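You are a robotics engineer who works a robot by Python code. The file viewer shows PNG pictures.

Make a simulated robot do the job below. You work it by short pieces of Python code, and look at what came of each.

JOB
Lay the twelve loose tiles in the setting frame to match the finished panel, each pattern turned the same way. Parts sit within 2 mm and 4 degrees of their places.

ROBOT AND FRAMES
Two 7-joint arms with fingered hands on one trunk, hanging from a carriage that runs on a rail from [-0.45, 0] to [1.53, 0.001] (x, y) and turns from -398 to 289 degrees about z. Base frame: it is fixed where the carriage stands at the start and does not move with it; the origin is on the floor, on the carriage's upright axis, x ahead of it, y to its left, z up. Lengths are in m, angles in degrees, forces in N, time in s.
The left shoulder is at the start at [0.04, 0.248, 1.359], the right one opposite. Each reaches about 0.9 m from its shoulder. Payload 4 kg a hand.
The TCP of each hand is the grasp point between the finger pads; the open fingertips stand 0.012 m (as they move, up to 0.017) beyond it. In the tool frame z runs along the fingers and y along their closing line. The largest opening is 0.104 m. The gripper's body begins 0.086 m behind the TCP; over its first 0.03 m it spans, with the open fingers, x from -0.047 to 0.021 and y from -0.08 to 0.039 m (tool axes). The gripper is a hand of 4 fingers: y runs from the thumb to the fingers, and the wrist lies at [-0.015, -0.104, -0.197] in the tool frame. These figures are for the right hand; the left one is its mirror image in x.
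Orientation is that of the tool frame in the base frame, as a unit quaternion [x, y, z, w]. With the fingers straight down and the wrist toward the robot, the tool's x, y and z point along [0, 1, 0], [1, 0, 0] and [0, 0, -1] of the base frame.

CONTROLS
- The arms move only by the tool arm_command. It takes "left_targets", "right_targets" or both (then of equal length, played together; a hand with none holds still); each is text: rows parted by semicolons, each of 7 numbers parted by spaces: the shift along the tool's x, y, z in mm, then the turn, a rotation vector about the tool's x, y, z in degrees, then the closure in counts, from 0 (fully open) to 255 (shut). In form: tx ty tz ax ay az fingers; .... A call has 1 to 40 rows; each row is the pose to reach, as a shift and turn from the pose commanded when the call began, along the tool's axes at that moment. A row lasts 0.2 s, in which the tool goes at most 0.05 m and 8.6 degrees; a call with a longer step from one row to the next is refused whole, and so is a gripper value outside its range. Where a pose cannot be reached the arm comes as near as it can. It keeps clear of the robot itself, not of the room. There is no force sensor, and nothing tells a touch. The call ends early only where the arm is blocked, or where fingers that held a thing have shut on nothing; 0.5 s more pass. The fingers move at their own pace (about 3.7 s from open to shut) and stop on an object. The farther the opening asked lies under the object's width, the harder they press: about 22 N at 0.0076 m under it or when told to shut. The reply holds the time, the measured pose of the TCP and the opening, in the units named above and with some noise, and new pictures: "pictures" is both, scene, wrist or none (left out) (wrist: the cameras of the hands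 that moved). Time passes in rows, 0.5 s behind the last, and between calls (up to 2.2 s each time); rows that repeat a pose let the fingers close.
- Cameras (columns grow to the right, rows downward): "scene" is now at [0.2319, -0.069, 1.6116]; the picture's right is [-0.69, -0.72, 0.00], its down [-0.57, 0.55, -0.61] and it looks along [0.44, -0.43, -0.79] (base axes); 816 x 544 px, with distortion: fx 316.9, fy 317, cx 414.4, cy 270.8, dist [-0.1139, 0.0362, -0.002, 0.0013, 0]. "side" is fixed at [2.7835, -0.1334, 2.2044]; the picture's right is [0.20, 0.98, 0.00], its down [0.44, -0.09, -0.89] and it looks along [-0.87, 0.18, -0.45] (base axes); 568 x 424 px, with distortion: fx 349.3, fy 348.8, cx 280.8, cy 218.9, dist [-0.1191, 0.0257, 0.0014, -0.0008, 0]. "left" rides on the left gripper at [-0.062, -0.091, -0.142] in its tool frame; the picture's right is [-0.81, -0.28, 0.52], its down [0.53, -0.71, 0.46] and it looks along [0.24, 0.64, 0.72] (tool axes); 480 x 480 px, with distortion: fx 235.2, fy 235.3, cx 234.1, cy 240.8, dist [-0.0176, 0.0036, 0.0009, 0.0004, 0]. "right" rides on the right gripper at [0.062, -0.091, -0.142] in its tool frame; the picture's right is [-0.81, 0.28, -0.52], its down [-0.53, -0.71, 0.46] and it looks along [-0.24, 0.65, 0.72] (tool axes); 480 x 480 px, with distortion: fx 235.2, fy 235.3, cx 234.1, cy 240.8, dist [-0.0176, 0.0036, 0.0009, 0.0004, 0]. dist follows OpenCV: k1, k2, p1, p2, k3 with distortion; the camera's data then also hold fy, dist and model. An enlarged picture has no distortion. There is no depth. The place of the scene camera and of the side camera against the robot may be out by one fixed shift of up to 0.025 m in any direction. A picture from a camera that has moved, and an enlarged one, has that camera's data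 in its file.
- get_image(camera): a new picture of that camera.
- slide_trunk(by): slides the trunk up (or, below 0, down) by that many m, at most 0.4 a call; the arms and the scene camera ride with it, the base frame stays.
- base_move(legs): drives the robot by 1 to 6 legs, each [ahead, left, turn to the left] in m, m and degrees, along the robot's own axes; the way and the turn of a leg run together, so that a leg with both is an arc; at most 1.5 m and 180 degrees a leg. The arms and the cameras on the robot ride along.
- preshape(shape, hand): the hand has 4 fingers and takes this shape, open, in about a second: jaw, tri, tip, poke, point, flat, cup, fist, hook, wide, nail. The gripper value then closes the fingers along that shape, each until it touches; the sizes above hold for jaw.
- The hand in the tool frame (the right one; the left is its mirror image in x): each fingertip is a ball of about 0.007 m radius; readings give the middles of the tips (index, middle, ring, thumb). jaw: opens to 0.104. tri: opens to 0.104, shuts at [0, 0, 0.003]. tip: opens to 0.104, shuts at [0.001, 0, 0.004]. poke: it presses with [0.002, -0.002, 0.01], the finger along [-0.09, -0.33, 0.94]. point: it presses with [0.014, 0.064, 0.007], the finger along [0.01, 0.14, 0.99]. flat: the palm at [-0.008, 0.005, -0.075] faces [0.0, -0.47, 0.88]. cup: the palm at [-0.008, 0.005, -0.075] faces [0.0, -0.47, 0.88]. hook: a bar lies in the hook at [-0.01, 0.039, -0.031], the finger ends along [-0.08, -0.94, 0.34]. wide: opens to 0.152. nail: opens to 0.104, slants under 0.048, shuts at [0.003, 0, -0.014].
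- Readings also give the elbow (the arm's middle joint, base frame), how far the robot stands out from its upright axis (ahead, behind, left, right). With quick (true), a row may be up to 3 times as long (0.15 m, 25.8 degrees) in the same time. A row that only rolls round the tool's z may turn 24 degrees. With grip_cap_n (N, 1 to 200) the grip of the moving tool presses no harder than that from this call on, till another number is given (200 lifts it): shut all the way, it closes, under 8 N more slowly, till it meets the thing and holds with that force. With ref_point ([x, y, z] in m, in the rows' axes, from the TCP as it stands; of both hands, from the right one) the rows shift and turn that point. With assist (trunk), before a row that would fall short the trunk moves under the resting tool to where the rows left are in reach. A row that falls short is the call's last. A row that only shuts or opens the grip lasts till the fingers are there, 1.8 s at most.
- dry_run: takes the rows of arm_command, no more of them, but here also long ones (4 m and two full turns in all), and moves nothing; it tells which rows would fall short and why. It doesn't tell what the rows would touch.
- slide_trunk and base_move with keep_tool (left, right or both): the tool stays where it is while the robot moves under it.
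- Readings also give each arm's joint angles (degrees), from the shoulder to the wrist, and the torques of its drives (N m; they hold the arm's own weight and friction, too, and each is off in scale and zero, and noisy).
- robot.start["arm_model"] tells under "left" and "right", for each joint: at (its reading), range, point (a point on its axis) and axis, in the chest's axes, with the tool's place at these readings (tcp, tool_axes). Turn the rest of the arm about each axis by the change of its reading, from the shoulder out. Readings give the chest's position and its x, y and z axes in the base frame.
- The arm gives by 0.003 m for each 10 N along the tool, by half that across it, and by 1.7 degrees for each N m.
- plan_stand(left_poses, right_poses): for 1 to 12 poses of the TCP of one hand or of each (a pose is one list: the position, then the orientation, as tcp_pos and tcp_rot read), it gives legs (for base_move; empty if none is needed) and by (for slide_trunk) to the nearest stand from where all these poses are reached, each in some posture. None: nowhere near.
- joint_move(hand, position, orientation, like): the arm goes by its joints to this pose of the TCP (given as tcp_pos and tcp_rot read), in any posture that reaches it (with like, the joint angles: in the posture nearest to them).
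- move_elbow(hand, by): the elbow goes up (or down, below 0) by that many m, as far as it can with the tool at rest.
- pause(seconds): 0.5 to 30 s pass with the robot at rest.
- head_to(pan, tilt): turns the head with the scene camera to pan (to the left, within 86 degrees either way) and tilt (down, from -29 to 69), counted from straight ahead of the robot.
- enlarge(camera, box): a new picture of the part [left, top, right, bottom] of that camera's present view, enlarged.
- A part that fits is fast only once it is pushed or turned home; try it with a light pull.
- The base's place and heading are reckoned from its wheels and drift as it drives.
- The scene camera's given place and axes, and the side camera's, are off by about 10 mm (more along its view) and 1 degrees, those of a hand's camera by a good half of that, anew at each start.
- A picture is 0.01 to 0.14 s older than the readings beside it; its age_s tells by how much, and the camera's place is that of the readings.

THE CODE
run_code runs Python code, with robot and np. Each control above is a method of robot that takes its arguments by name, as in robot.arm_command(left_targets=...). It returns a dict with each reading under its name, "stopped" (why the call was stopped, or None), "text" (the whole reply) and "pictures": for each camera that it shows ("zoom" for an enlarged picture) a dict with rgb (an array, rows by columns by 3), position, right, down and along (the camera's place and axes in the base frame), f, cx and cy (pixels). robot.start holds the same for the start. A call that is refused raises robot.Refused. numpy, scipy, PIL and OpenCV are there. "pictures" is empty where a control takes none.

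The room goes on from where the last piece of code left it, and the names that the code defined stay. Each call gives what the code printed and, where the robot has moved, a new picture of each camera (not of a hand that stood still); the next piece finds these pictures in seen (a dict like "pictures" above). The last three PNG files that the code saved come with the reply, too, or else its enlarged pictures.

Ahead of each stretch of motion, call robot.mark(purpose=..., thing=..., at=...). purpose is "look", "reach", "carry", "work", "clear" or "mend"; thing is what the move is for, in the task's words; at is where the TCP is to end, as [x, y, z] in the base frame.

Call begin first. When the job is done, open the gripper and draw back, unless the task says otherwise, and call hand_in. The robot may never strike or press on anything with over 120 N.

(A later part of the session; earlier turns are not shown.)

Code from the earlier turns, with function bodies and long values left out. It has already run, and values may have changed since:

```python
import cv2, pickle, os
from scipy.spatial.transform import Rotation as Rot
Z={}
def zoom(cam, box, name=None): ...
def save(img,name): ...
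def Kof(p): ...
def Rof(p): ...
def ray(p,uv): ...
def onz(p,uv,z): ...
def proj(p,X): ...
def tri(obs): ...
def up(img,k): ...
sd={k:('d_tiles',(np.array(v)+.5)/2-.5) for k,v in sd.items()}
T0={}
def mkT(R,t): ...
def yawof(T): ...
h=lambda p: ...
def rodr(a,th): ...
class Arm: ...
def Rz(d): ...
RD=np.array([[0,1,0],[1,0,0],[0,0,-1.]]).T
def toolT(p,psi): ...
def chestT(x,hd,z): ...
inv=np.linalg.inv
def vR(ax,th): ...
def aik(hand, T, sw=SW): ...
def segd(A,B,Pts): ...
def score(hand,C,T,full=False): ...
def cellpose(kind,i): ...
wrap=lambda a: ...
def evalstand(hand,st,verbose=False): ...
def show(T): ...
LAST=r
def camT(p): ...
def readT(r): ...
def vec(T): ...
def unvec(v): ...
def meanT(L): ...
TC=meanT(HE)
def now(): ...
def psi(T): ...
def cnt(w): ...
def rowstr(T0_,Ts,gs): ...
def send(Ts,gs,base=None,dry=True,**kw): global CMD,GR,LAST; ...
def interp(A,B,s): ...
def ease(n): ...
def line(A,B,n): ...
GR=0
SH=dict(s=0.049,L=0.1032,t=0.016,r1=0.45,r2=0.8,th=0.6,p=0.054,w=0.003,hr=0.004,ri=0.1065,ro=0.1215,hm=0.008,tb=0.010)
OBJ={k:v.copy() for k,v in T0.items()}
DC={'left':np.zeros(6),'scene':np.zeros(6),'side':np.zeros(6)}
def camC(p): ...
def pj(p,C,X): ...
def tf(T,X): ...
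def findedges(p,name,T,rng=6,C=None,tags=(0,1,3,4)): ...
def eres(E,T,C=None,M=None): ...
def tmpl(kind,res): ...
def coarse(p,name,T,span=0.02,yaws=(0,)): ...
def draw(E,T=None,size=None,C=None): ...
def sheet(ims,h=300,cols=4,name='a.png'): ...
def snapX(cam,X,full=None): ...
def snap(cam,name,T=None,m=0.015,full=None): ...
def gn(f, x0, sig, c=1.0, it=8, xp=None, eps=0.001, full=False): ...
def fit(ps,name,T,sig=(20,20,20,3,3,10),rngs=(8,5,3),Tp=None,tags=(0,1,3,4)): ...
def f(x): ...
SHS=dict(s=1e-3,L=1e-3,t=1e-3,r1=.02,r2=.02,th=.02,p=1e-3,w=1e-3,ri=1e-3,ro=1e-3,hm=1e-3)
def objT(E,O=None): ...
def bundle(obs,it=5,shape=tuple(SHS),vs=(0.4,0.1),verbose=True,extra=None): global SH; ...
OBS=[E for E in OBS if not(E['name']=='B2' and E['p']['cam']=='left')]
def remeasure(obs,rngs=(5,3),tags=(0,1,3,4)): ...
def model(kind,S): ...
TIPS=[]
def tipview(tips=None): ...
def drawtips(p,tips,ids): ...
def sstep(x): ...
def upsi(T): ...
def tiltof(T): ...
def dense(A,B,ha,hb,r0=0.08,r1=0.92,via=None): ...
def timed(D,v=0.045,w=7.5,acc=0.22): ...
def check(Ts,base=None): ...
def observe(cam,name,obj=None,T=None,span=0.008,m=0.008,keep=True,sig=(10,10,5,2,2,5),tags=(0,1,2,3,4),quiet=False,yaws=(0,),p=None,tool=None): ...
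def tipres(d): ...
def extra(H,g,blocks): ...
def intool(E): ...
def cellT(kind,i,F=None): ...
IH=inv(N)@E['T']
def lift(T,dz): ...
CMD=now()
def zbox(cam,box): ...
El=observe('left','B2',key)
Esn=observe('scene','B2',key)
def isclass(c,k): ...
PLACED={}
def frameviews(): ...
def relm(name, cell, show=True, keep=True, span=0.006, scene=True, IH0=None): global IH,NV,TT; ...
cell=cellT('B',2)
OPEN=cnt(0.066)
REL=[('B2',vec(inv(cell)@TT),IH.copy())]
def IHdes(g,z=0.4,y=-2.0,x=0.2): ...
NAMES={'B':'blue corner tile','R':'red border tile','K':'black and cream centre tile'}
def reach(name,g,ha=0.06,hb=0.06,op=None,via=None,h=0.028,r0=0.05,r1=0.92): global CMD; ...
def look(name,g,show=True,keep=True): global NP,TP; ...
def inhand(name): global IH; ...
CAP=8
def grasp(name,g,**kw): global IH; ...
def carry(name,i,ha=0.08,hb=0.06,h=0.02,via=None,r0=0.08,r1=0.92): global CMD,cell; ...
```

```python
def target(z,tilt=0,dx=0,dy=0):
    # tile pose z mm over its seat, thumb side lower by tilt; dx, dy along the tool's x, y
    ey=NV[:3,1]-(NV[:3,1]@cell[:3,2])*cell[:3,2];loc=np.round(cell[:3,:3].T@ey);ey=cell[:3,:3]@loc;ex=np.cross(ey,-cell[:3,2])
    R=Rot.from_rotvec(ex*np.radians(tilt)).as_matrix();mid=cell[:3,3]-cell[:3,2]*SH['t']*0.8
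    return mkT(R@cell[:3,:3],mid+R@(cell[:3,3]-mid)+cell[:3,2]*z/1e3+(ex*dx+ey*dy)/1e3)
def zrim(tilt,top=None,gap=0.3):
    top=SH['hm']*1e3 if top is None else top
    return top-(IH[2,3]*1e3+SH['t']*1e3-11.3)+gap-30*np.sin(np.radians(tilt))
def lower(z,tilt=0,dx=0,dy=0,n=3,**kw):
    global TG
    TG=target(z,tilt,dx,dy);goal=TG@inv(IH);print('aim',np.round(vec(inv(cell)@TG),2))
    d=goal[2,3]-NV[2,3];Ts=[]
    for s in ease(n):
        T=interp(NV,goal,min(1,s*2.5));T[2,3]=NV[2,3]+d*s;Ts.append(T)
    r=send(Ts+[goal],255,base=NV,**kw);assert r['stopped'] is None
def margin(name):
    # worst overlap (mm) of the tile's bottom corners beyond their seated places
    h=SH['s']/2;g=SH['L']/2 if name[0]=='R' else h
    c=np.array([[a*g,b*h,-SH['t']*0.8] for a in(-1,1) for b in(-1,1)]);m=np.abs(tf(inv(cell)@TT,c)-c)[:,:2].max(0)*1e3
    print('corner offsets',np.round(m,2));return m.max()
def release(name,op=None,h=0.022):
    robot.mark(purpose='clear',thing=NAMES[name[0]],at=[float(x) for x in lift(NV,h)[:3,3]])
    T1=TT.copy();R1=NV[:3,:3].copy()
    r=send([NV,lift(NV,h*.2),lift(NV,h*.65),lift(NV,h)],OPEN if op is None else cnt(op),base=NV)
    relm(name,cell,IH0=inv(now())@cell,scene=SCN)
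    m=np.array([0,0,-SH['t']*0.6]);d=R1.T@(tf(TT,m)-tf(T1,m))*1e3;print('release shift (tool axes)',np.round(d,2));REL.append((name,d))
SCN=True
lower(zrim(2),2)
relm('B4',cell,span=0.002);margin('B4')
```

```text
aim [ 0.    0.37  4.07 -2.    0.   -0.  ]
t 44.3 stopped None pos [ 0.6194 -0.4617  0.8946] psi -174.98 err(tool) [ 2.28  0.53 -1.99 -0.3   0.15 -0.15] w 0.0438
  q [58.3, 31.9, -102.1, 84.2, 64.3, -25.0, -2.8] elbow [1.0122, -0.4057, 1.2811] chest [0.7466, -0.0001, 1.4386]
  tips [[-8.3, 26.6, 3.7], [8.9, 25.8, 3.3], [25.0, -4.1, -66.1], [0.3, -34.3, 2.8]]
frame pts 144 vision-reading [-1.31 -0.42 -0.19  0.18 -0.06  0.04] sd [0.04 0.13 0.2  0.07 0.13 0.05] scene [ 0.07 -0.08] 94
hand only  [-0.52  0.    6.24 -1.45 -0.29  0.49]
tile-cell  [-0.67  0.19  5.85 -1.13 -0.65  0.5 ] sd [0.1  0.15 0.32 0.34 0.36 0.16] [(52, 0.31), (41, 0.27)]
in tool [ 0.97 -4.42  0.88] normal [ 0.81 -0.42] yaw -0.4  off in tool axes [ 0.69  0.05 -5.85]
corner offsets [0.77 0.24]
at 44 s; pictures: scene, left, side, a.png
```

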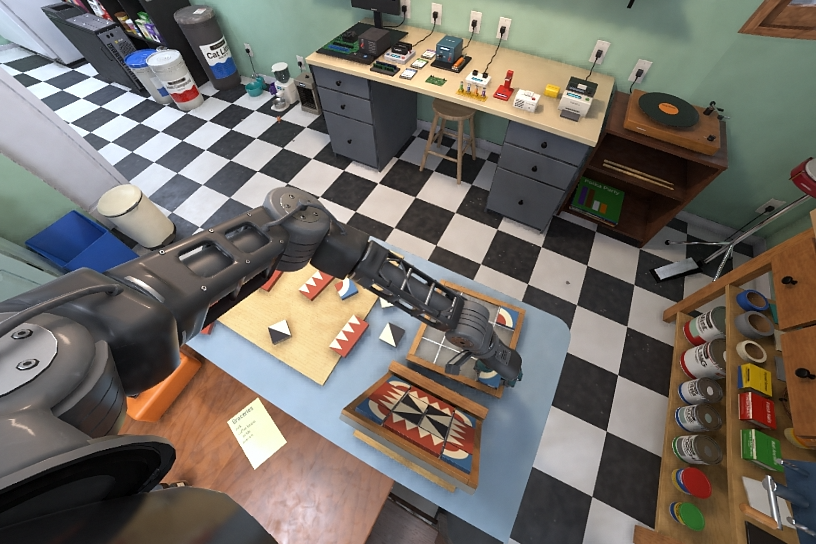

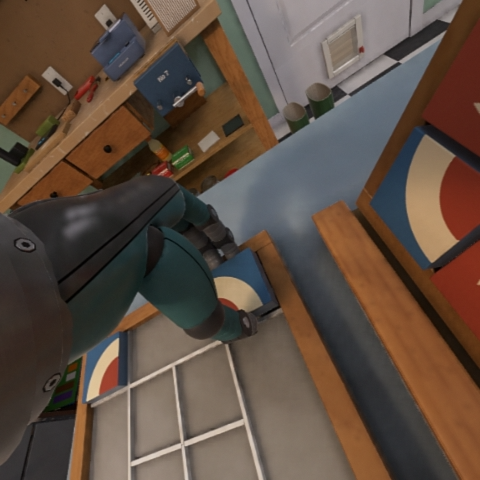

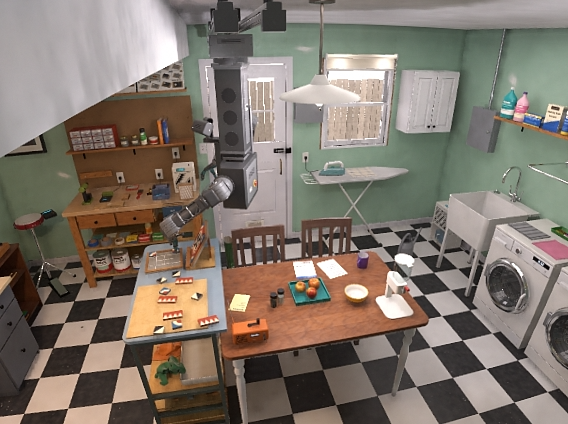

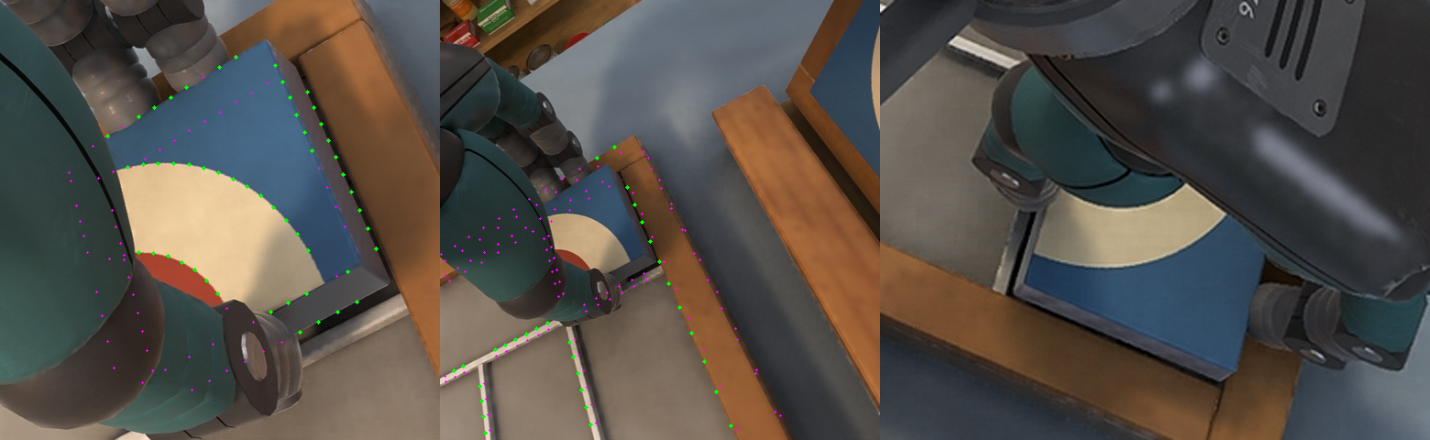

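```python
def trim(dz=0,dx=0,dy=0,gain=1.0):
    # shift and turn in the frame's plane only
    m=np.array([0,0,-SH['t']*0.8]);c=tf(TT,m);e=tf(cell,m)-c;e[2]=0;e=e*gain+(NV[:3,0]*dx+NV[:3,1]*dy)/1e3;e[2]=dz/1e3
    R=Rz(wrap(yawof(cell)-yawof(TT))*gain);D=mkT(R,c+e-R@c);goal=D@NV;print('step',np.round(vec(inv(NV)@goal),2))
    r=send([goal,goal],255,base=NV);assert r['stopped'] is None
N1=NV.copy();trim(-0.7)
relm('B4',cell,span=0.002);margin('B4');print('moved',np.round(vec(inv(N1)@NV),2))
```

```text
step [-0.59  0.01  0.7  -0.    0.01  0.51]
t 44.8 stopped None pos [ 0.6185 -0.4607  0.8945] psi -175.57 err(tool) [ 0.88  1.17 -0.47  0.02 -0.18  0.04] w 0.0438
  q [58.7, 31.7, -102.5, 83.9, 66.1, -25.0, -4.5] elbow [1.0125, -0.4075, 1.2811] chest [0.7465, -0.0002, 1.4385]
  tips [[-8.6, 26.8, 4.4], [8.9, 25.8, 3.3], [25.0, -4.1, -66.1], [0.3, -34.3, 2.8]]
frame pts 142 vision-reading [-0.3  -1.   -0.17  0.11 -0.06 -0.  ] sd [0.04 0.13 0.21 0.07 0.14 0.05] scene [ 0.04 -0.04] 93
hand only  [-0.63  0.12  6.26 -1.48 -0.34  0.15]
tile-cell  [-0.81  0.33  5.83 -1.17 -0.74  0.13] sd [0.11 0.16 0.33 0.34 0.37 0.16] [(53, 0.35), (42, 0.33)]
in tool [ 1.09 -4.47  0.85] normal [ 0.67 -0.52] yaw -0.23  off in tool axes [ 0.8   0.16 -5.83]
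corner offsets [0.73 0.17]
moved [-0.01  0.18  0.05  0.13 -0.22  0.55]
at 45 s; pictures: scene, side, a.png
```

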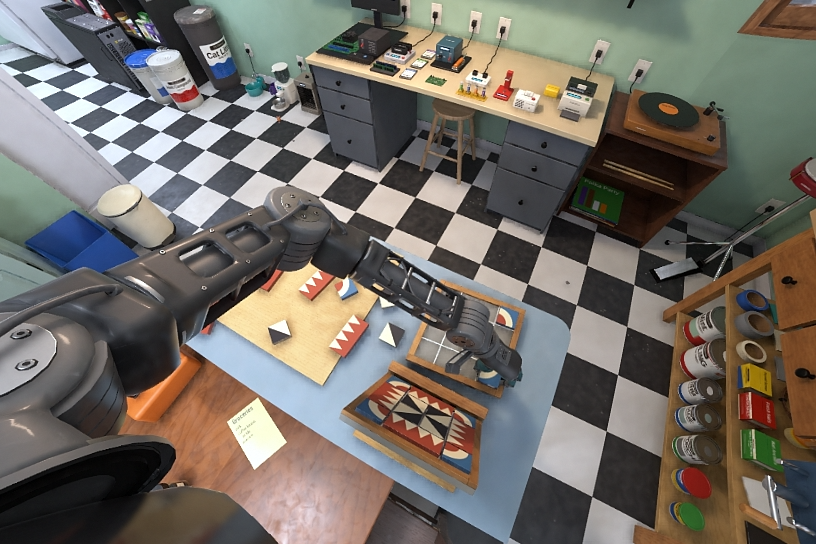

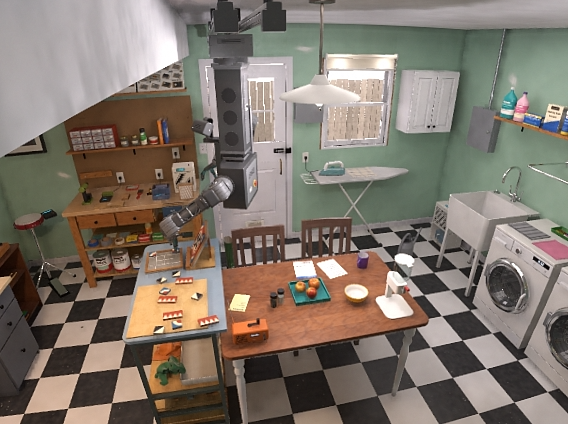

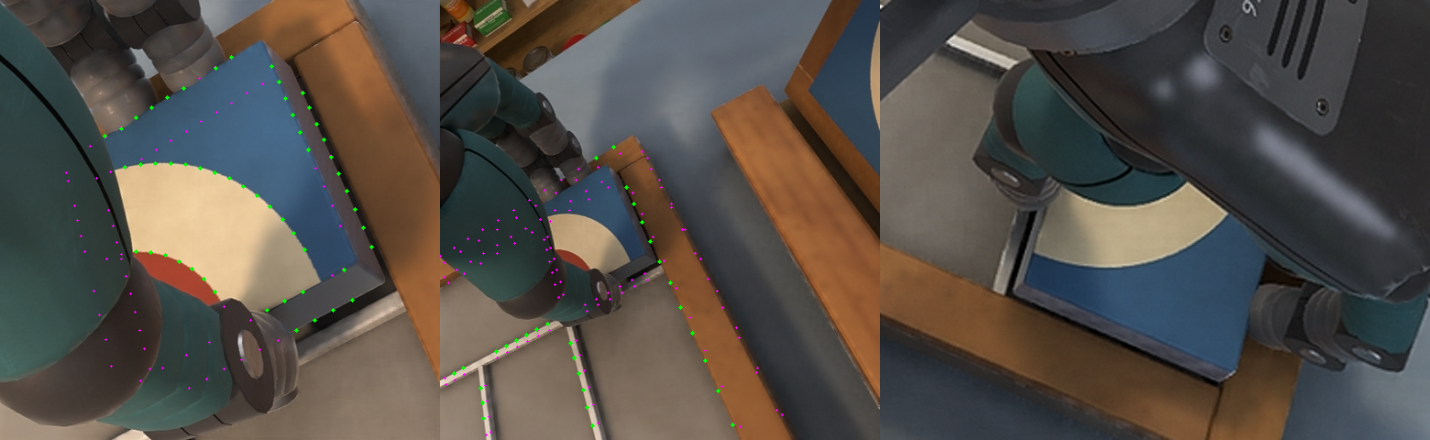

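```python
_target=target
def target(z,tilt=0,dx=0,dy=0): return _target(z,-tilt,dx,dy)
def zrim(tilt,top=None,gap=0.4):
    top=SH['hm']*1e3 if top is None else top
    return top-(IH[2,3]*1e3+SH['t']*1e3-12.0)+gap-33*np.sin(np.radians(tilt)+IH[1,2])+9*abs(IH[0,2])
goal=target(5.83+1.2,2.8,dx=0.85)@inv(IH);print(np.round(vec(inv(NV)@goal),2),np.round(vec(inv(cell)@goal@IH),2))
r=send(line(NV,goal,2)+[goal],255,base=NV)
relm('B4',cell,span=0.002);margin('B4')
```

```text
[ 0.02 -0.96 -1.46 -3.97  0.73  0.09] [-0.85 -0.52  7.02  2.8  -0.   -0.  ]
t 45.6 stopped None pos [ 0.621  -0.4601  0.8938] psi -175.63 err(tool) [-0.16 -0.75  2.34  0.07  0.3  -0.06] w 0.0434
  q [56.9, 33.7, -101.8, 85.1, 63.6, -20.5, -4.5] elbow [1.028, -0.4011, 1.2778] chest [0.7464, -0.0001, 1.4384]
  tips [[-8.6, 26.8, 4.4], [8.9, 25.8, 3.3], [25.0, -4.1, -66.1], [-0.8, -33.9, 3.0]]
frame pts 129 vision-reading [-0.66  0.04  0.42  0.01 -0.14 -0.04] sd [0.06 0.15 0.22 0.07 0.13 0.06] scene [ 0.04 -0.12] 100
hand only  [ 0.06 -0.82  4.15  2.6   1.69  0.85]
tile-cell  [-0.07 -0.71  4.01  2.7   1.9   0.92] sd [0.1  0.16 0.33 0.38 0.58 0.2 ] [(42, 0.11), (40, 0.48)]
in tool [ 1.09 -4.06  1.08] normal [-1.08 -0.5 ] yaw 0.62  off in tool axes [ 0.13 -0.55 -4.03]
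corner offsets [0.82 0.65]
at 46 s; pictures: scene, left, side, a.png
```

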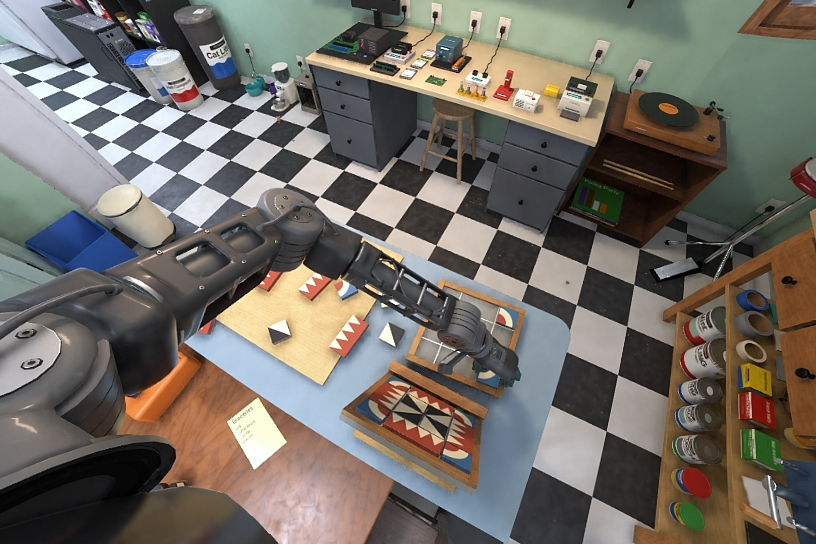

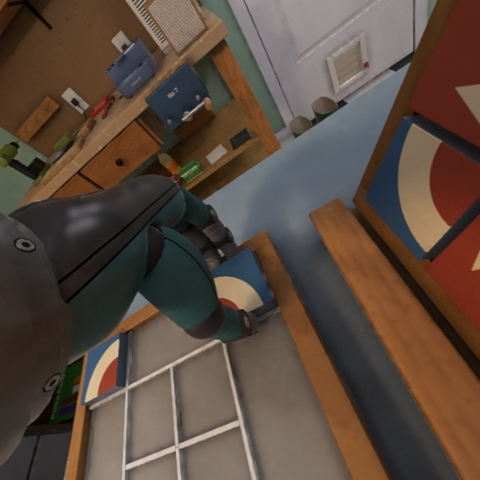

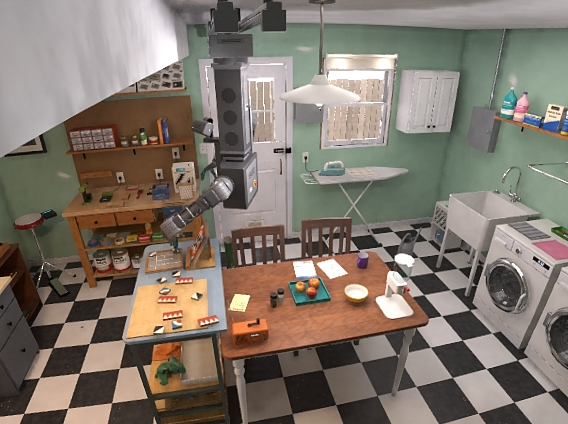

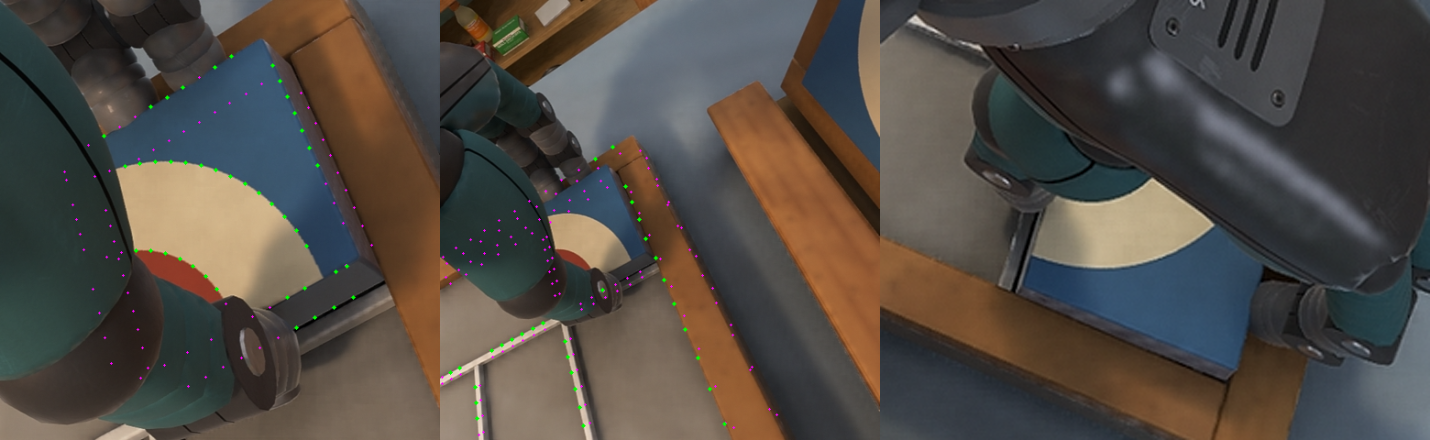

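```python
def release(name,op=None,h=0.022,pre=None):
    # pre: last small correction (tool x, y in mm, up in mm, yaw) made just before the fingers open
    T1=TT.copy();R1=NV[:3,:3].copy();B=NV.copy();G=B;Ts=[];gs=[]
    if pre is not None:
        e=(B[:3,0]*pre[0]+B[:3,1]*pre[1])/1e3;e[2]=pre[2]/1e3;R=Rz(pre[3]);c=TT[:3,3];D=mkT(R,c+e-R@c);G=D@B;T1=D@T1;Ts=[G,G,G];gs=[255]*3
    robot.mark(purpose='clear',thing=NAMES[name[0]],at=[float(x) for x in lift(G,h)[:3,3]])
    r=send(Ts+[G,lift(G,h*.2),lift(G,h*.65),lift(G,h)],gs+[OPEN if op is None else cnt(op)]*4,base=B)
    relm(name,cell,IH0=inv(now())@cell,scene=SCN)
    m=np.array([0,0,-SH['t']*0.6]);d=R1.T@(tf(TT,m)-tf(T1,m))*1e3;print('release shift (tool axes)',np.round(d,2));REL.append((name,d))
    v=vec(inv(cell)@TT);ok=abs(v[2])<0.9 and np.abs(v[3:5]).max()<1.5;print('SEATED' if ok else 'NOT SEATED');return ok
release('B4',pre=(-0.2,0.6,0,-0.5))
```

```text
t 48.0 stopped None pos [ 0.6204 -0.4606  0.9152] psi -176.05 err(tool) [ 1.35 -0.03  0.23 -0.08  0.17 -0.04] w 0.0681
  q [58.5, 35.5, -101.0, 88.8, 63.4, -22.8, -3.7] elbow [1.0325, -0.4074, 1.2865] chest [0.7465, -0.0001, 1.4385]
  tips [[-9.2, 40.1, 4.2], [8.8, 40.5, 3.9], [25.2, -7.5, -54.5], [-1.3, -40.9, 2.3]]
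frame pts 153 vision-reading [-1.03 -0.63 -0.5   0.11 -0.09  0.02] sd [0.07 0.14 0.24 0.07 0.12 0.05] scene [ 0.13 -0.04] 101
hand only  [ 0.1  -0.39 -0.55  0.32 -0.35 -0.25]
tile-cell  [ 0.15 -0.51 -0.32  0.18 -0.43 -0.24] sd [0.1  0.12 0.25 0.26 0.3  0.13] [(54, 0.21), (46, 0.38)]
in tool [ 0.32 -4.78 27.64] normal [1.33 2.  ] yaw -0.09  off in tool axes [-0.16 -0.52  0.29]
release shift (tool axes) [-0.4  -0.92  4.3 ]
SEATED
at 48 s; pictures: scene, left, side, a.png
```

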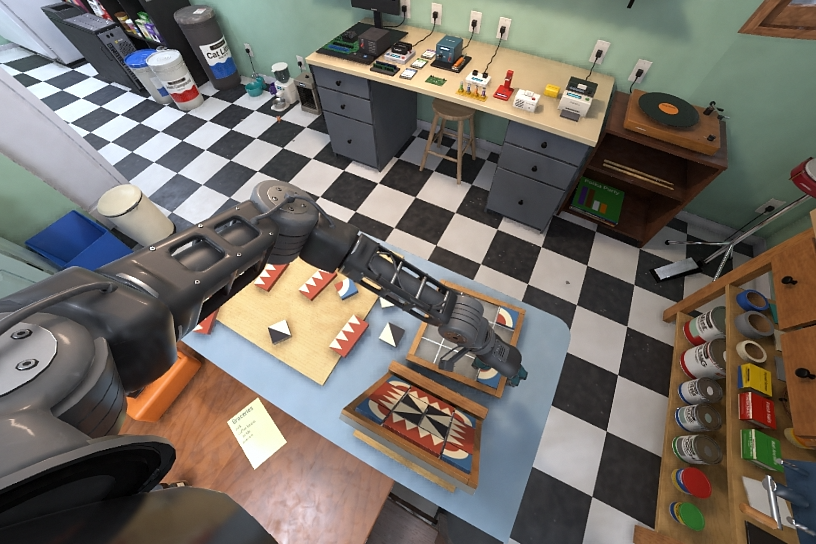

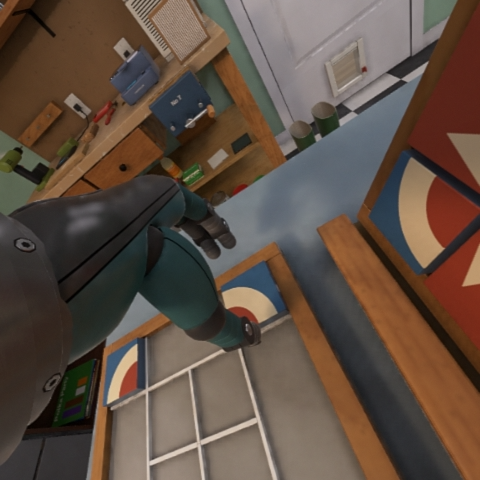

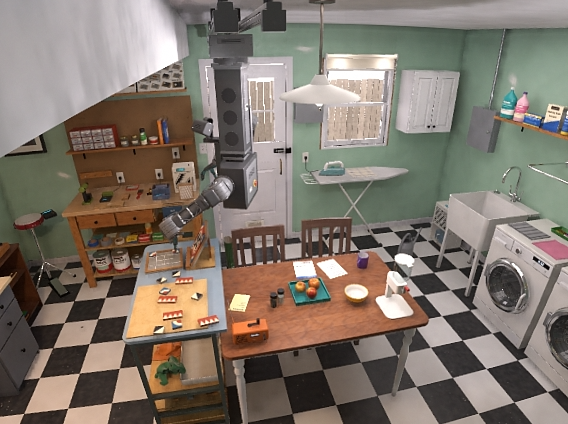

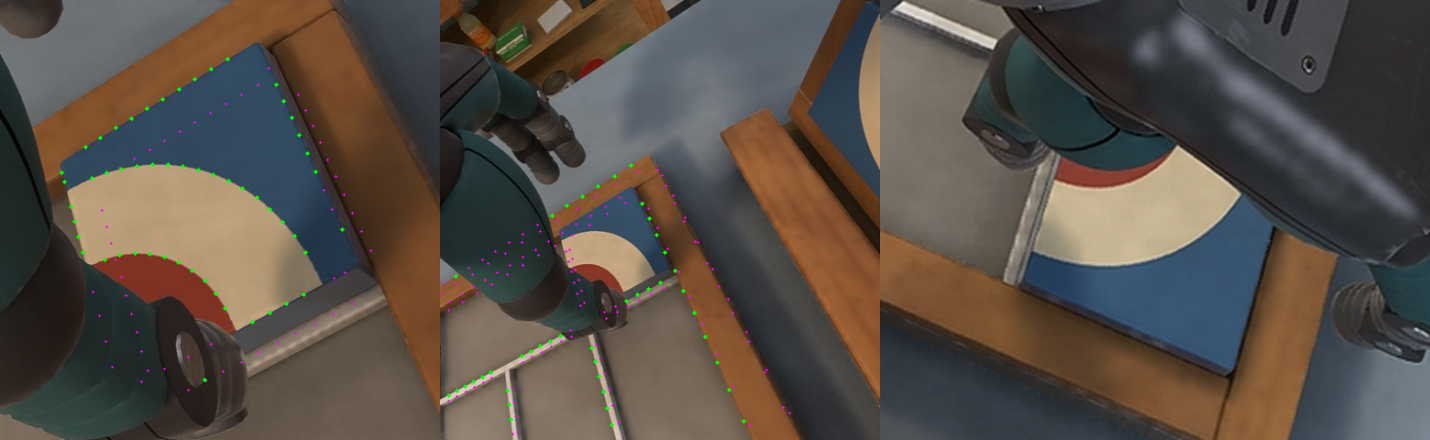

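```python
PLACED['B4']=('B',1)
b,s_=bundle(OBS,3,shape=tuple(SHS),extra=extra,vs=(0.8,0.1))
for E in OBS: E['p'].pop('f32',None)
def room(name,g,op=0.066,gone=()):
    G=OBJ[name]@inv(IHdes(g));a=op/2+0.008
    C_=[(x,a+d,0.0075) for x in(-.0083,.0088) for d in(0,.008,.016)]+[(0,-a-d,0.009) for d in(0,.008)]
    P=tf(G,np.array([[c[0],c[1],0] for c in C_]));R=np.array([c[2] for c in C_]);o=[]
    for k in list(T0)+['F']:
        if k==name or k in PLACED or k in gone: continue
        h=SH['ro'] if k=='F' else SH['s']/2;gg=SH['L']/2 if k[0]=='R' else h
        q=np.abs(tf(inv(OBJ[k]),P)[:,:2])-[gg,h];o.append((round(float((np.linalg.norm(np.maximum(q,0),axis=1)-R).min()*1e3),1),k))
    return sorted(o)[:2]
gone=[]
for n,g in (('B1',0),('R3',270),('B3',180),('R4',90),('R2',90),('R1',270),('K4',180),('K3',90),('K2',0),('K1',270)):
    print(n,g,room(n,g,0.062,gone));gone.append(n)
assert room('B1',0,0.062)[0][0]>0
reach('B1',0,ha=0.07,hb=0.07,op=0.062,via=np.array([0,-0.05,0]))
assert look('B1',0,False)
grasp('B1',0,x=0,y=-2.5)
carry('B1',3)
relm('B1',cell,scene=False);
```

```text
rms 0.236 {'s': 49.745, 'L': 104.059, 't': 13.396, 'r1': 0.504, 'r2': 0.857, 'th': 0.645, 'p': 54.039, 'w': 2.944, 'hr': 3.359, 'ri': 106.897, 'ro': 121.95, 'hm': 7.357, 'tb': 10.0}
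left [-1.58 -0.35 -8.56 -0.28  0.59 -0.35] +- [0.32 0.33 0.6  0.06 0.06 0.07]
scene [17.9  12.15 18.07  0.37  0.1  -0.14] +- [0.7  0.81 0.92 0.05 0.05 0.07]
F [ 0.7109 -0.5357  0.8748] 4.14 [0.35 0.37 0.74 0.04 0.04 0.07]
B1 0 [(-2.4, 'K1'), (41.0, 'R2')]
R3 270 [(9.7, 'B3'), (51.1, 'R2')]
B3 180 [(31.8, 'R4'), (62.4, 'K3')]
R4 90 [(21.9, 'K4'), (91.4, 'F')]
R2 90 [(44.8, 'K1'), (106.8, 'K2')]
R1 270 [(135.0, 'K2'), (208.8, 'K1')]
K4 180 [(-5.8, 'F'), (44.0, 'K3')]
K3 90 [(60.3, 'F'), (254.6, 'K2')]
K2 0 [(258.9, 'K1'), (281.5, 'F')]
K1 270 [(525.8, 'F')]
Traceback (most recent call last):
  File "code34", line 17, in <module>
    assert room('B1',0,0.062)[0][0]>0
           ^^^^^^^^^^^^^^^^^^^^^^^^^^
AssertionError
at 48 s; pictures: none, as the robot has not moved
```

```python
def toolray(p,uv,C):
    v=C[:3,:3]@np.r_[(np.array(uv,float)-[p['cx'],p['cy']])/p['f'],1];return C[:3,3],v/np.linalg.norm(v)
CL=TC@unvec(DC['left']);Wt=CL@inv(camC(El['p']))
def tri2(rs):
    A=sum(np.eye(3)-np.outer(v,v) for o,v in rs);b=sum((np.eye(3)-np.outer(v,v))@o for o,v in rs);return np.linalg.solve(A,b)
Xi=tri2([toolray(El['p'],(201,17),CL),toolray(Esn['p'],(474.7,308.7),Wt@camC(Esn['p']))])
Xt=tri2([toolray(El['p'],(265,388),CL),toolray(Esn['p'],(310.7,220.3),Wt@camC(Esn['p']))])
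print('holding',Xi*1e3,Xt*1e3)
for p,uv,x in ((TIPS[0][0],np.array([320,123])*480/560,Xi[0]),(TIPS[1][0],np.array([259,250])*480/560,Xt[0]),(Z['l_tips_jaw'],(303,178),Xi[0]+.002)):
    o,v=toolray(p,uv,CL);print((o+v*(x-o[0])/v[0])*1e3)
for k in ('B1','K1','R2'): print(k,OBJ[k][:3,3],yawof(OBJ[k]))
print([(g,room('B1',g,0.062)) for g in (0,90,180,270)])
print([(g,room('B1',g,0.062,['R2'])) for g in (0,90,180,270)])
print([(g,room('R2',g,0.062)) for g in (90,270)])
print([(g,room('K4',g,0.062,['R4'])) for g in (0,90,180,270)])
print([(g,room('K3',g,0.062,['R4','B3'])) for g in (0,90,180,270)])
```

```text
holding [-16.2638  34.3235  -9.1832] [ -8.8679 -42.5715 -19.5098]
[-16.2638  45.1601 -11.127 ]
[ -8.8679 -45.9973 -18.3055]
[-14.2638  50.7721 -14.1295]
B1 [ 1.3613 -0.4162  0.8836] -80.47829554427757
K1 [ 1.3862 -0.5062  0.8837] -8.05269407013869
R2 [ 1.2832 -0.4413  0.8835] 92.64864637259853
[(0, [(-2.4, 'K1'), (41.0, 'R2')]), (90, [(0.6, 'R2'), (57.5, 'K1')]), (180, [(8.9, 'K1'), (34.3, 'R2')]), (270, [(-7.5, 'R2'), (55.8, 'K1')])]
[(0, [(-2.4, 'K1'), (53.5, 'R1')]), (90, [(57.5, 'K1'), (93.0, 'R1')]), (180, [(8.9, 'K1'), (42.1, 'R1')]), (270, [(55.8, 'K1'), (99.1, 'R1')])]
[(90, [(2.5, 'B1'), (41.4, 'R3')]), (270, [(-7.5, 'B1'), (32.0, 'K1')])]
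[(0, [(5.2, 'F'), (35.0, 'K3')]), (90, [(34.4, 'K3'), (46.0, 'F')]), (180, [(-5.8, 'F'), (44.0, 'K3')]), (270, [(21.4, 'K3'), (39.1, 'F')])]
[(0, [(54.7, 'K4'), (65.3, 'F')]), (90, [(5.7, 'K4'), (60.3, 'F')]), (180, [(52.1, 'F'), (59.8, 'K4')]), (270, [(19.0, 'K4'), (72.7, 'F')])]
at 48 s; pictures: none, as the robot has not moved
```

```python
reach('B1',0,ha=0.07,hb=0.07,op=0.062,via=np.array([0,-0.05,0]))
assert look('B1',0,False)
grasp('B1',0,x=0,y=-2.5)
carry('B1',3)
relm('B1',cell,scene=False);
```

```text
rows 22 psi -176.0499125308898 -80.47829554427757
t 54.6 stopped None pos [ 1.362  -0.4207  0.9137] psi -80.71 err(tool) [ 0.15  2.53 -1.73 -0.01 -0.14  0.23] w 0.0637
  q [-38.6, 25.7, 51.4, 82.4, 63.6, -43.8, -29.6] elbow [1.1743, -0.0338, 1.204] chest [0.7466, 0.0005, 1.4384]
  tips [[-8.4, 38.1, 4.6], [8.4, 37.8, 4.2], [25.2, -7.5, -54.5], [0.1, -39.0, 2.9]]
B1 left 0.84 51 rms 0.29 d [-0.41  0.17  1.65] dyaw 0.10 n [ 0.002 -0.006]
vs map [-0.01 -0.22  1.22  0.03  0.06  0.07] sd [0.26 0.15 0.44 0.25 0.23 0.18] 51 0.32
t 57.4 stopped None pos [ 1.3607 -0.418   0.8845] psi -80.78 err(tool) [-0.63 -0.81  0.72  0.1   0.24  0.37] w 0.0438
  q [-36.3, 25.3, 49.3, 78.1, 63.9, -40.9, -32.8] elbow [1.1698, -0.0402, 1.198] chest [0.7467, 0.0005, 1.4384]
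  tips [[-8.0, 27.1, 3.6], [8.5, 27.0, 4.0], [24.9, -7.0, -61.4], [0.6, -32.7, 3.3]]
in tool [-0.24 -3.48  0.09] normal [1.43 0.26] yaw -0.14 36 0.34
rows 19 psi -80.7825074234696 -85.73344852786767
t 61.7 stopped None pos [ 0.8003 -0.6189  0.9091] psi -85.13 err(tool) [ 1.76  4.77 -0.6  -0.18 -0.1  -0.61] w 0.0438
  q [8.2, 11.7, -14.2, 86.1, -12.8, -63.6, 44.2] elbow [0.9926, -0.2138, 1.1231] chest [0.7467, 0.0005, 1.4387]
  tips [[-8.0, 27.1, 3.6], [8.5, 27.0, 4.0], [25.6, -4.5, -66.4], [-0.8, -32.6, 4.1]]
frame pts 176 vision-reading [-0.44 -0.12  0.16  0.07 -0.12  0.07] sd [0.04 0.04 0.17 0.12 0.09 0.04]
hand only  [ 4.98  1.39 20.49 -0.37  0.03  1.09]
tile-cell  [ 5.02  1.4  20.44 -0.35 -0.15  1.03] sd [0.37 0.16 0.52 0.35 0.5  0.3 ] [(41, 0.32)]
in tool [-0.14 -3.12  0.15] normal [1.56 0.24] yaw 0.35  off in tool axes [  1.77   5.18 -20.37]
at 62 s; pictures: scene, left, side, g.png, a.png
```

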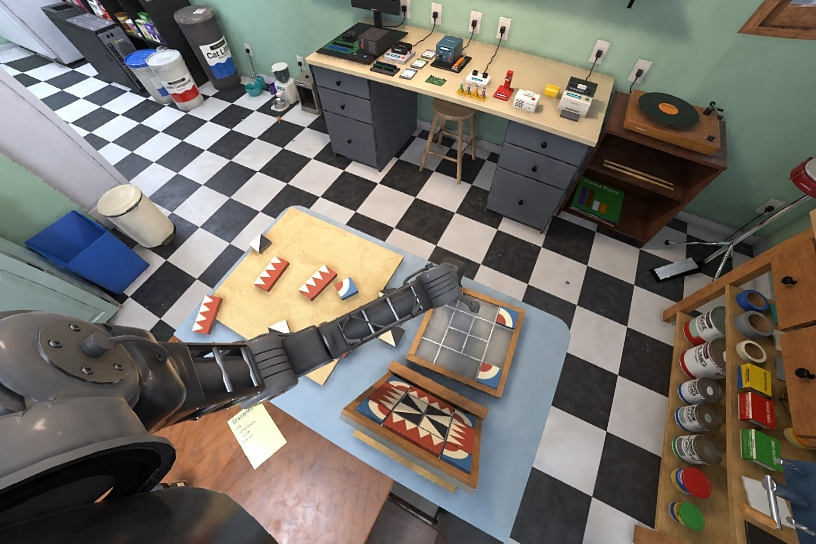

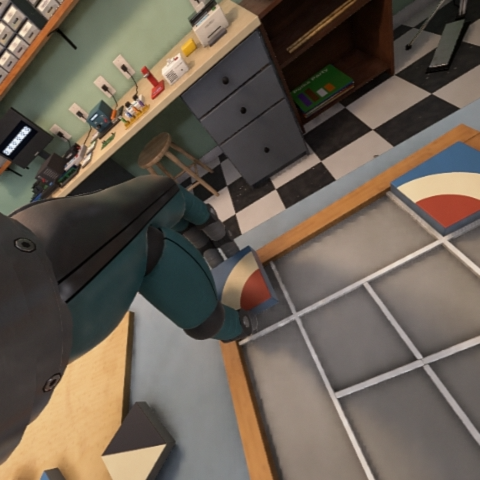

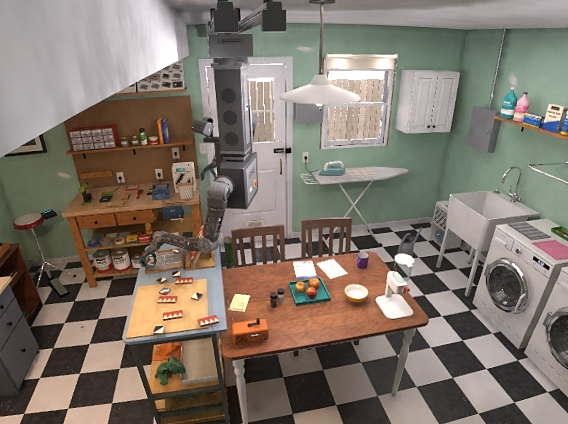

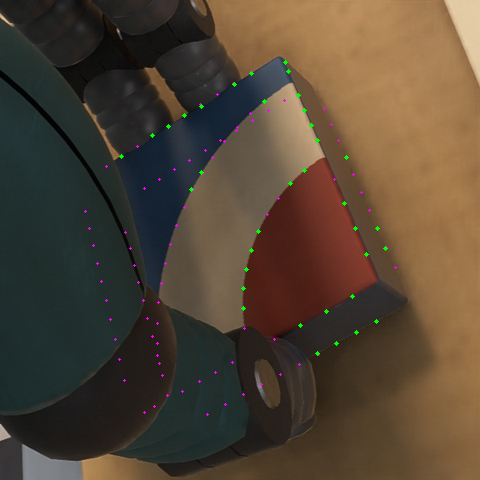

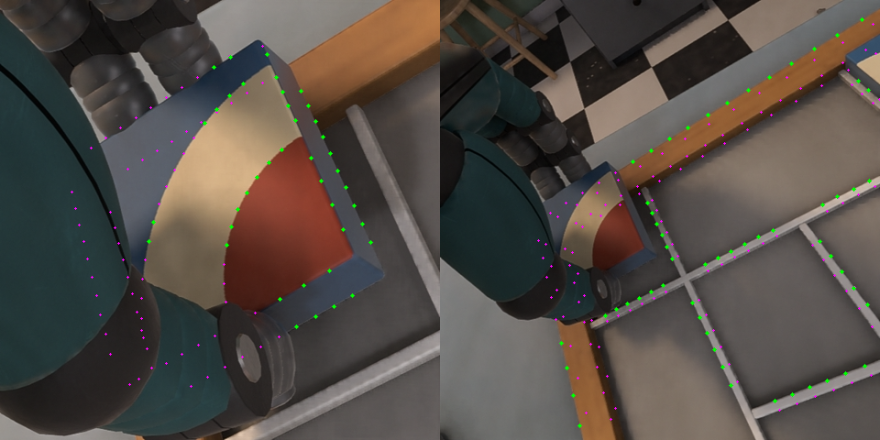

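```python
def isclass(c,k):
    r,g,b=c[...,0]+1,c[...,1]+1,c[...,2]+1
    T=[(r>62)&(g>0.72*r)&(b>0.45*r)&(b<0.97*r)&((r>115)|(b<0.85*r)),(g<0.66*r)&(b<0.62*r)&(r>45)&(b>0.55*g),(b>1.08*r)&(b>1.04*g)&(b>30),(np.maximum(np.maximum(r,g),b)<115)&(r>0.7*b)&(b>0.6*r),
       (r>70)&(b>0.72*r)&(b<1.15*r),(g>0.45*r)&(g<0.8*r)&(b<0.58*r)&(r>45),(b>0.65*r)&(b<1.15*r)&(r>25)]
    o=k<0
    for i,t in enumerate(T): o=o|((k==i)&t)
    return o
# side camera against the map
So=[]
for n in sd:
    if n in('B1','B2','B4'): continue
    h_=SH['s']/2;g_=SH['L']/2 if n[0]=='R' else h_
    So.append((Z[sd[n][0]],sd[n][1],tf(OBJ[n],np.array([[-g_,-h_,0],[g_,-h_,0],[g_,h_,0],[-g_,h_,0]]))))
ro=SH['ro'];So.append((Z['d_frame'],np.array([(64,270),(79,147),(302,116),(307,237)]),tf(OBJ['F'],np.array([[ro,-ro,SH['hm']],[-ro,-ro,SH['hm']],[-ro,ro,SH['hm']],[ro,ro,SH['hm']]]))))
f=lambda x:np.concatenate([(pj(p,camT(p)@unvec(x),X)-uv).ravel() for p,uv,X in So])
DC['side'],s_=gn(f,np.zeros(6),[20,20,25,1.5,1.5,1.5],c=50,it=15);print(DC['side'],np.std(f(DC['side'])))
for rg in (3,2):
    Es=[findedges(Z[sd[n][0]],n,OBJ[n],rg) for n in sd]+[findedges(Z['d_frame'],'F',OBJ['F'],rg,tags=(4,))]
    f=lambda x:np.concatenate([eres(E,OBJ[E['name']],camT(E['p'])@unvec(x)) for E in Es])
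    DC['side'],s_=gn(f,DC['side'],[20,20,25,1.5,1.5,1.5],c=0.5);print(DC['side'],np.std(f(DC['side'])),[(E['name'],len(E['idx']),round(float(np.std(eres(E,OBJ[E['name']]))),2)) for E in Es])
relm('B1',cell,scene=False,keep=False,show=False)
lower(zrim(2)+0.5,2,n=4)
relm('B1',cell,scene=False,span=0.002);margin('B1')
def sidecheck(name):
    p=snap('side',name,TT,0.004);T,Es,s_=fit([p],name,TT,sig=(.7,.7,.7,.2,.2,.2),rngs=(3,2))
    print('side says',np.round(vec(inv(cell)@T),2),len(Es[0]['idx']),round(Es[0]['rms'],2))
    c=pj(p,camC(p),TT[:3,3])[0].astype(int);save(up(p['rgb'][max(c[1]-70,0):c[1]+60,max(c[0]-100,0):c[0]+100],5),'b.png')
sidecheck('B1')
```

```text
[-5.3169 25.1424  2.9843 -0.0419 -0.0845  0.5294] 0.771725793247417
[-2.219  22.9332  3.4348 -0.1497 -0.1263  0.6535] 0.34382950048977834 [('K1', 50, 0.23), ('B1', 66, 0.29), ('R1', 89, 0.37), ('R2', 91, 0.26), ('R3', 90, 0.29), ('R4', 89, 0.36), ('B2', 66, 0.31), ('B3', 65, 0.29), ('B4', 58, 0.42), ('K2', 50, 0.23), ('K3', 50, 0.35), ('K4', 49, 0.2), ('F', 80, 0.39)]
[-2.2076 22.9671  3.4765 -0.1494 -0.1268  0.6546] 0.30968011152915365 [('K1', 49, 0.22), ('B1', 66, 0.29), ('R1', 89, 0.26), ('R2', 91, 0.27), ('R3', 87, 0.16), ('R4', 87, 0.24), ('B2', 66, 0.32), ('B3', 64, 0.23), ('B4', 59, 0.43), ('K2', 50, 0.23), ('K3', 50, 0.36), ('K4', 49, 0.2), ('F', 80, 0.38)]
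frame pts 176 vision-reading [-0.44 -0.12  0.16  0.07 -0.11  0.07] sd [0.04 0.04 0.17 0.12 0.09 0.04]
hand only  [ 5.    1.43 20.39 -0.37  0.29  1.24]
tile-cell  [ 5.03  1.44 20.35 -0.36  0.28  1.24] sd [0.32 0.14 0.43 0.32 0.35 0.25] [(53, 0.34)]
in tool [-0.1  -3.11  0.24] normal [1.57 0.67] yaw 0.57  off in tool axes [  1.81   5.19 -20.28]
aim [-0.37  0.    5.33  0.   -2.    0.  ]
t 62.7 stopped None pos [ 0.7969 -0.6123  0.8939] psi -86.65 err(tool) [-1.03 -1.25  0.03  0.37  0.06  0.22] w 0.044
  q [6.6, 11.7, -15.2, 85.2, -15.3, -59.8, 45.6] elbow [0.994, -0.2053, 1.125] chest [0.7467, 0.0006, 1.4387]
  tips [[-8.0, 27.1, 3.6], [8.5, 27.0, 4.0], [25.6, -4.5, -66.4], [-0.8, -32.6, 4.1]]
frame pts 164 vision-reading [ 1.3   0.32  0.61 -0.01 -0.07  0.01] sd [0.04 0.04 0.13 0.09 0.08 0.04]
hand only  [-1.94 -0.06  5.44 -0.08 -1.3   0.14]
tile-cell  [-2.03 -0.09  5.55 -0.07 -1.26  0.17] sd [0.24 0.12 0.35 0.3  0.32 0.21] [(57, 0.4)]
in tool [-0.48 -3.83 -0.68] normal [1.64 1.04] yaw 0.96  off in tool axes [ 0.04 -1.81 -5.63]
corner offsets [1.88 0.17]
Traceback (most recent call last):
  File "code15", line 12, in fit
    Tp=T.copy() if Tp is None else Tp;M=model(name[0],SH);x=vec(inv(Tp)@T);Cs=[camC(p) for p in ps]
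                                                                               ~~~~^^^
  File "code14", line 58, in camC
    def camC(p): return camT(p)@unvec(DC[p['cam']])@unvec(p.get('dv',np.zeros(6)))
                        ~~~~^^^
  File "code13", line 3, in camT
    def camT(p): return mkT(Rof(p).T,np.array(p['position']))
                            ~~~^^^
  File "code2", line 15, in Rof
    R=np.array([p['right'],p['down'],p['along']],float)
                ~^^^^^^^^^
TypeError: 'NoneType' object is not subscriptable
at 63 s; pictures: scene, left, side, a.png
```

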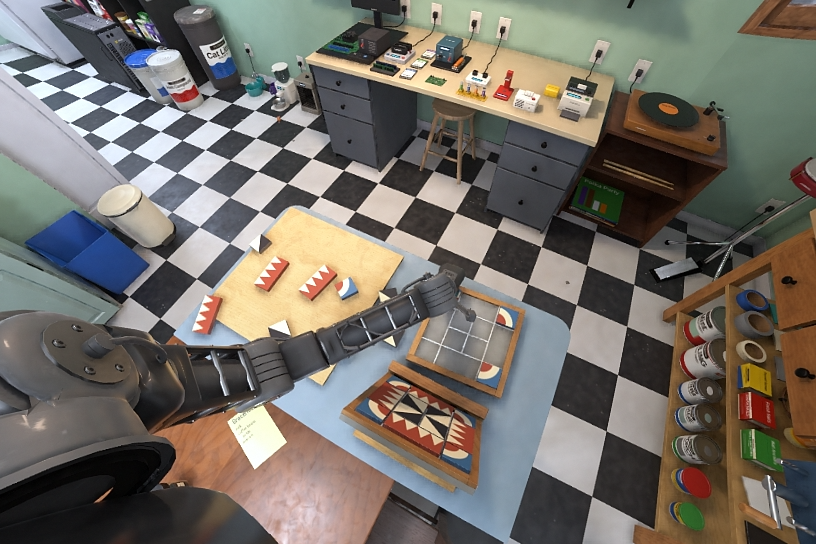

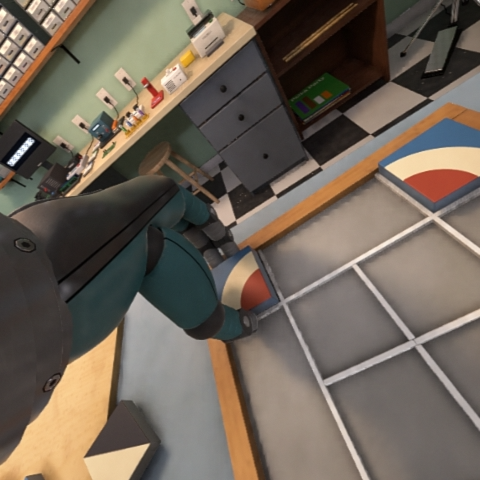

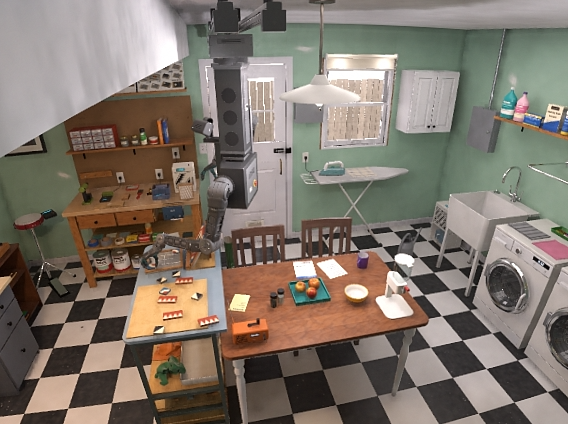

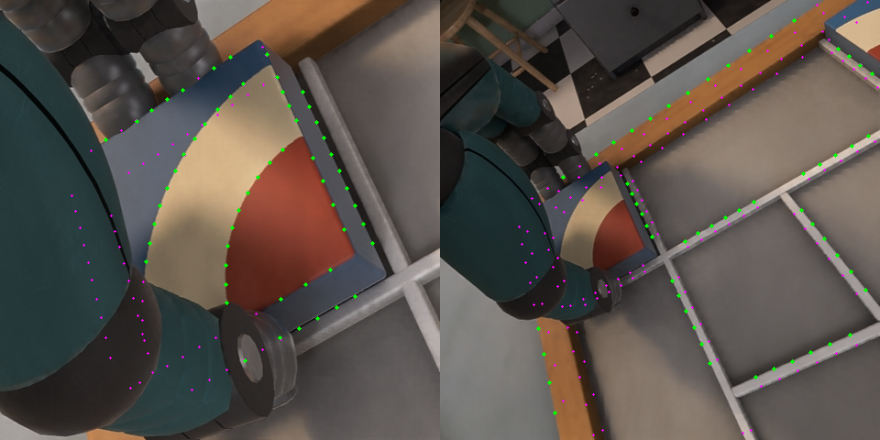

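```python
def relm(name,cell,show=True,keep=True,span=0.006,scene=True,IH0=None,side=True):
    global IH,NV,TT
    N=now();TF,EF,sdF=frameviews()
    W=OBJ['F']@inv(TF);NV=W@N
    p0=EF[0]['p'];dv=vec(inv(camC(p0))@W@camC(p0))
    T=NV@(IH if IH0 is None else IH0)
    pl=snap('left',name,inv(W)@T,0.006);pl['dv']=dv
    El=observe('left',name,T=T,p=pl,keep=False,quiet=True,span=span,sig=(5,5,5,4,4,4));ps=[pl];Tl=El['T'];EFs=[];txt=[]
    for cam,use in (('scene',scene),('side',side)):
        if not use: continue
        pf=snap(cam,'F',m=0.002);C0=camC(pf);x=np.zeros(2)
        for rg in (4,2,2):
            Es=[findedges(pf,'F',OBJ['F'],rg,C=C0@unvec([*x,0,0,0,0]),tags=(3,4) if cam=='scene' else (4,))]
            x,_=gn(lambda x:eres(Es[0],OBJ['F'],C0@unvec([*x,0,0,0,0])),x,[.5,.5],c=0.4)
        pq=snap(cam,name,T,0.004 if cam=='scene' else 0.08);pq['dv']=np.r_[x,0,0,0,0];ps.append(pq);txt+=[cam,np.round(x,2),len(Es[0]['idx'])]
    TT,Es,sd_=fit(ps,name,Tl,sig=(5,5,5,4,4,4),rngs=(4,3,2),tags=(0,1,2))
    IH=inv(NV)@TT
    print('frame pts',sum(len(E['idx']) for E in EF),'vision-reading',np.round(vec(inv(N)@NV),2),'sd',np.round(sdF,2),*txt)
    print('hand only ',np.round(vec(inv(cell)@Tl),2));print('tile-cell ',np.round(vec(inv(cell)@TT),2),'sd',np.round(sd_,2),[(len(E['idx']),round(E['rms'],2)) for E in Es])
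    print('in tool',np.round(IH[:3,3]*1e3,2),'normal',np.round(np.degrees(IH[:2,2]),2),'yaw',np.round((yawof(TT)-psi(NV)+45)%90-45,2),' off in tool axes',np.round(NV[:3,:3].T@(TT[:3,3]-cell[:3,3])*1e3,2))
    if keep:
        key='%s@%.1f'%(name,LAST['clock']);OBJ[key]=TT.copy()
        for E in Es:
            if E['p']['cam']!='side': E['obj']=key;OBS.append(E)
        for E in EF: E['obj']='F';OBS.append(E)
    if show:
        ims=[draw(Es[0])]
        for E in Es[1:]:
            pq=E['p'];a,b=(130,110) if pq['cam']=='scene' else (65,55);H_,W_=pq['rgb'].shape[:2]
            c=np.clip(pj(pq,camC(pq),TT[:3,3])[0].astype(int),[a,b],[W_-a,H_-b]);k=220/b
            im=up(pq['rgb'][c[1]-b:c[1]+b,c[0]-a:c[0]+a],k)
            for q in (E['uv']-(c-[a,b])+.5)*k-.5: cv2.circle(im,(int(round(q[0])),int(round(q[1]))),1,(0,255,0),-1)
            ims.append(im)
        sheet(ims,h=440,cols=3)
    for E in Es+EF: E['p'].pop('f32',None)
    return TT
relm('B1',cell,scene=False,span=0.002,keep=False);margin('B1')
```

```text
frame pts 165 vision-reading [ 1.29  0.32  0.6  -0.01 -0.07  0.01] sd [0.04 0.04 0.13 0.09 0.08 0.04] side [0.17 0.58] 51
hand only  [-2.09 -0.11  5.63 -0.1  -1.16  0.2 ]
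tile-cell  [-1.31  0.13  4.74  0.   -1.6   0.01] sd [0.12 0.06 0.15 0.28 0.3  0.19] [(54, 0.33), (67, 0.47)]
in tool [-0.27 -3.15  0.17] normal [1.57 0.69] yaw 0.8  off in tool axes [ 0.25 -1.13 -4.78]
corner offsets [1.03 0.14]
at 63 s; pictures: a.png
```

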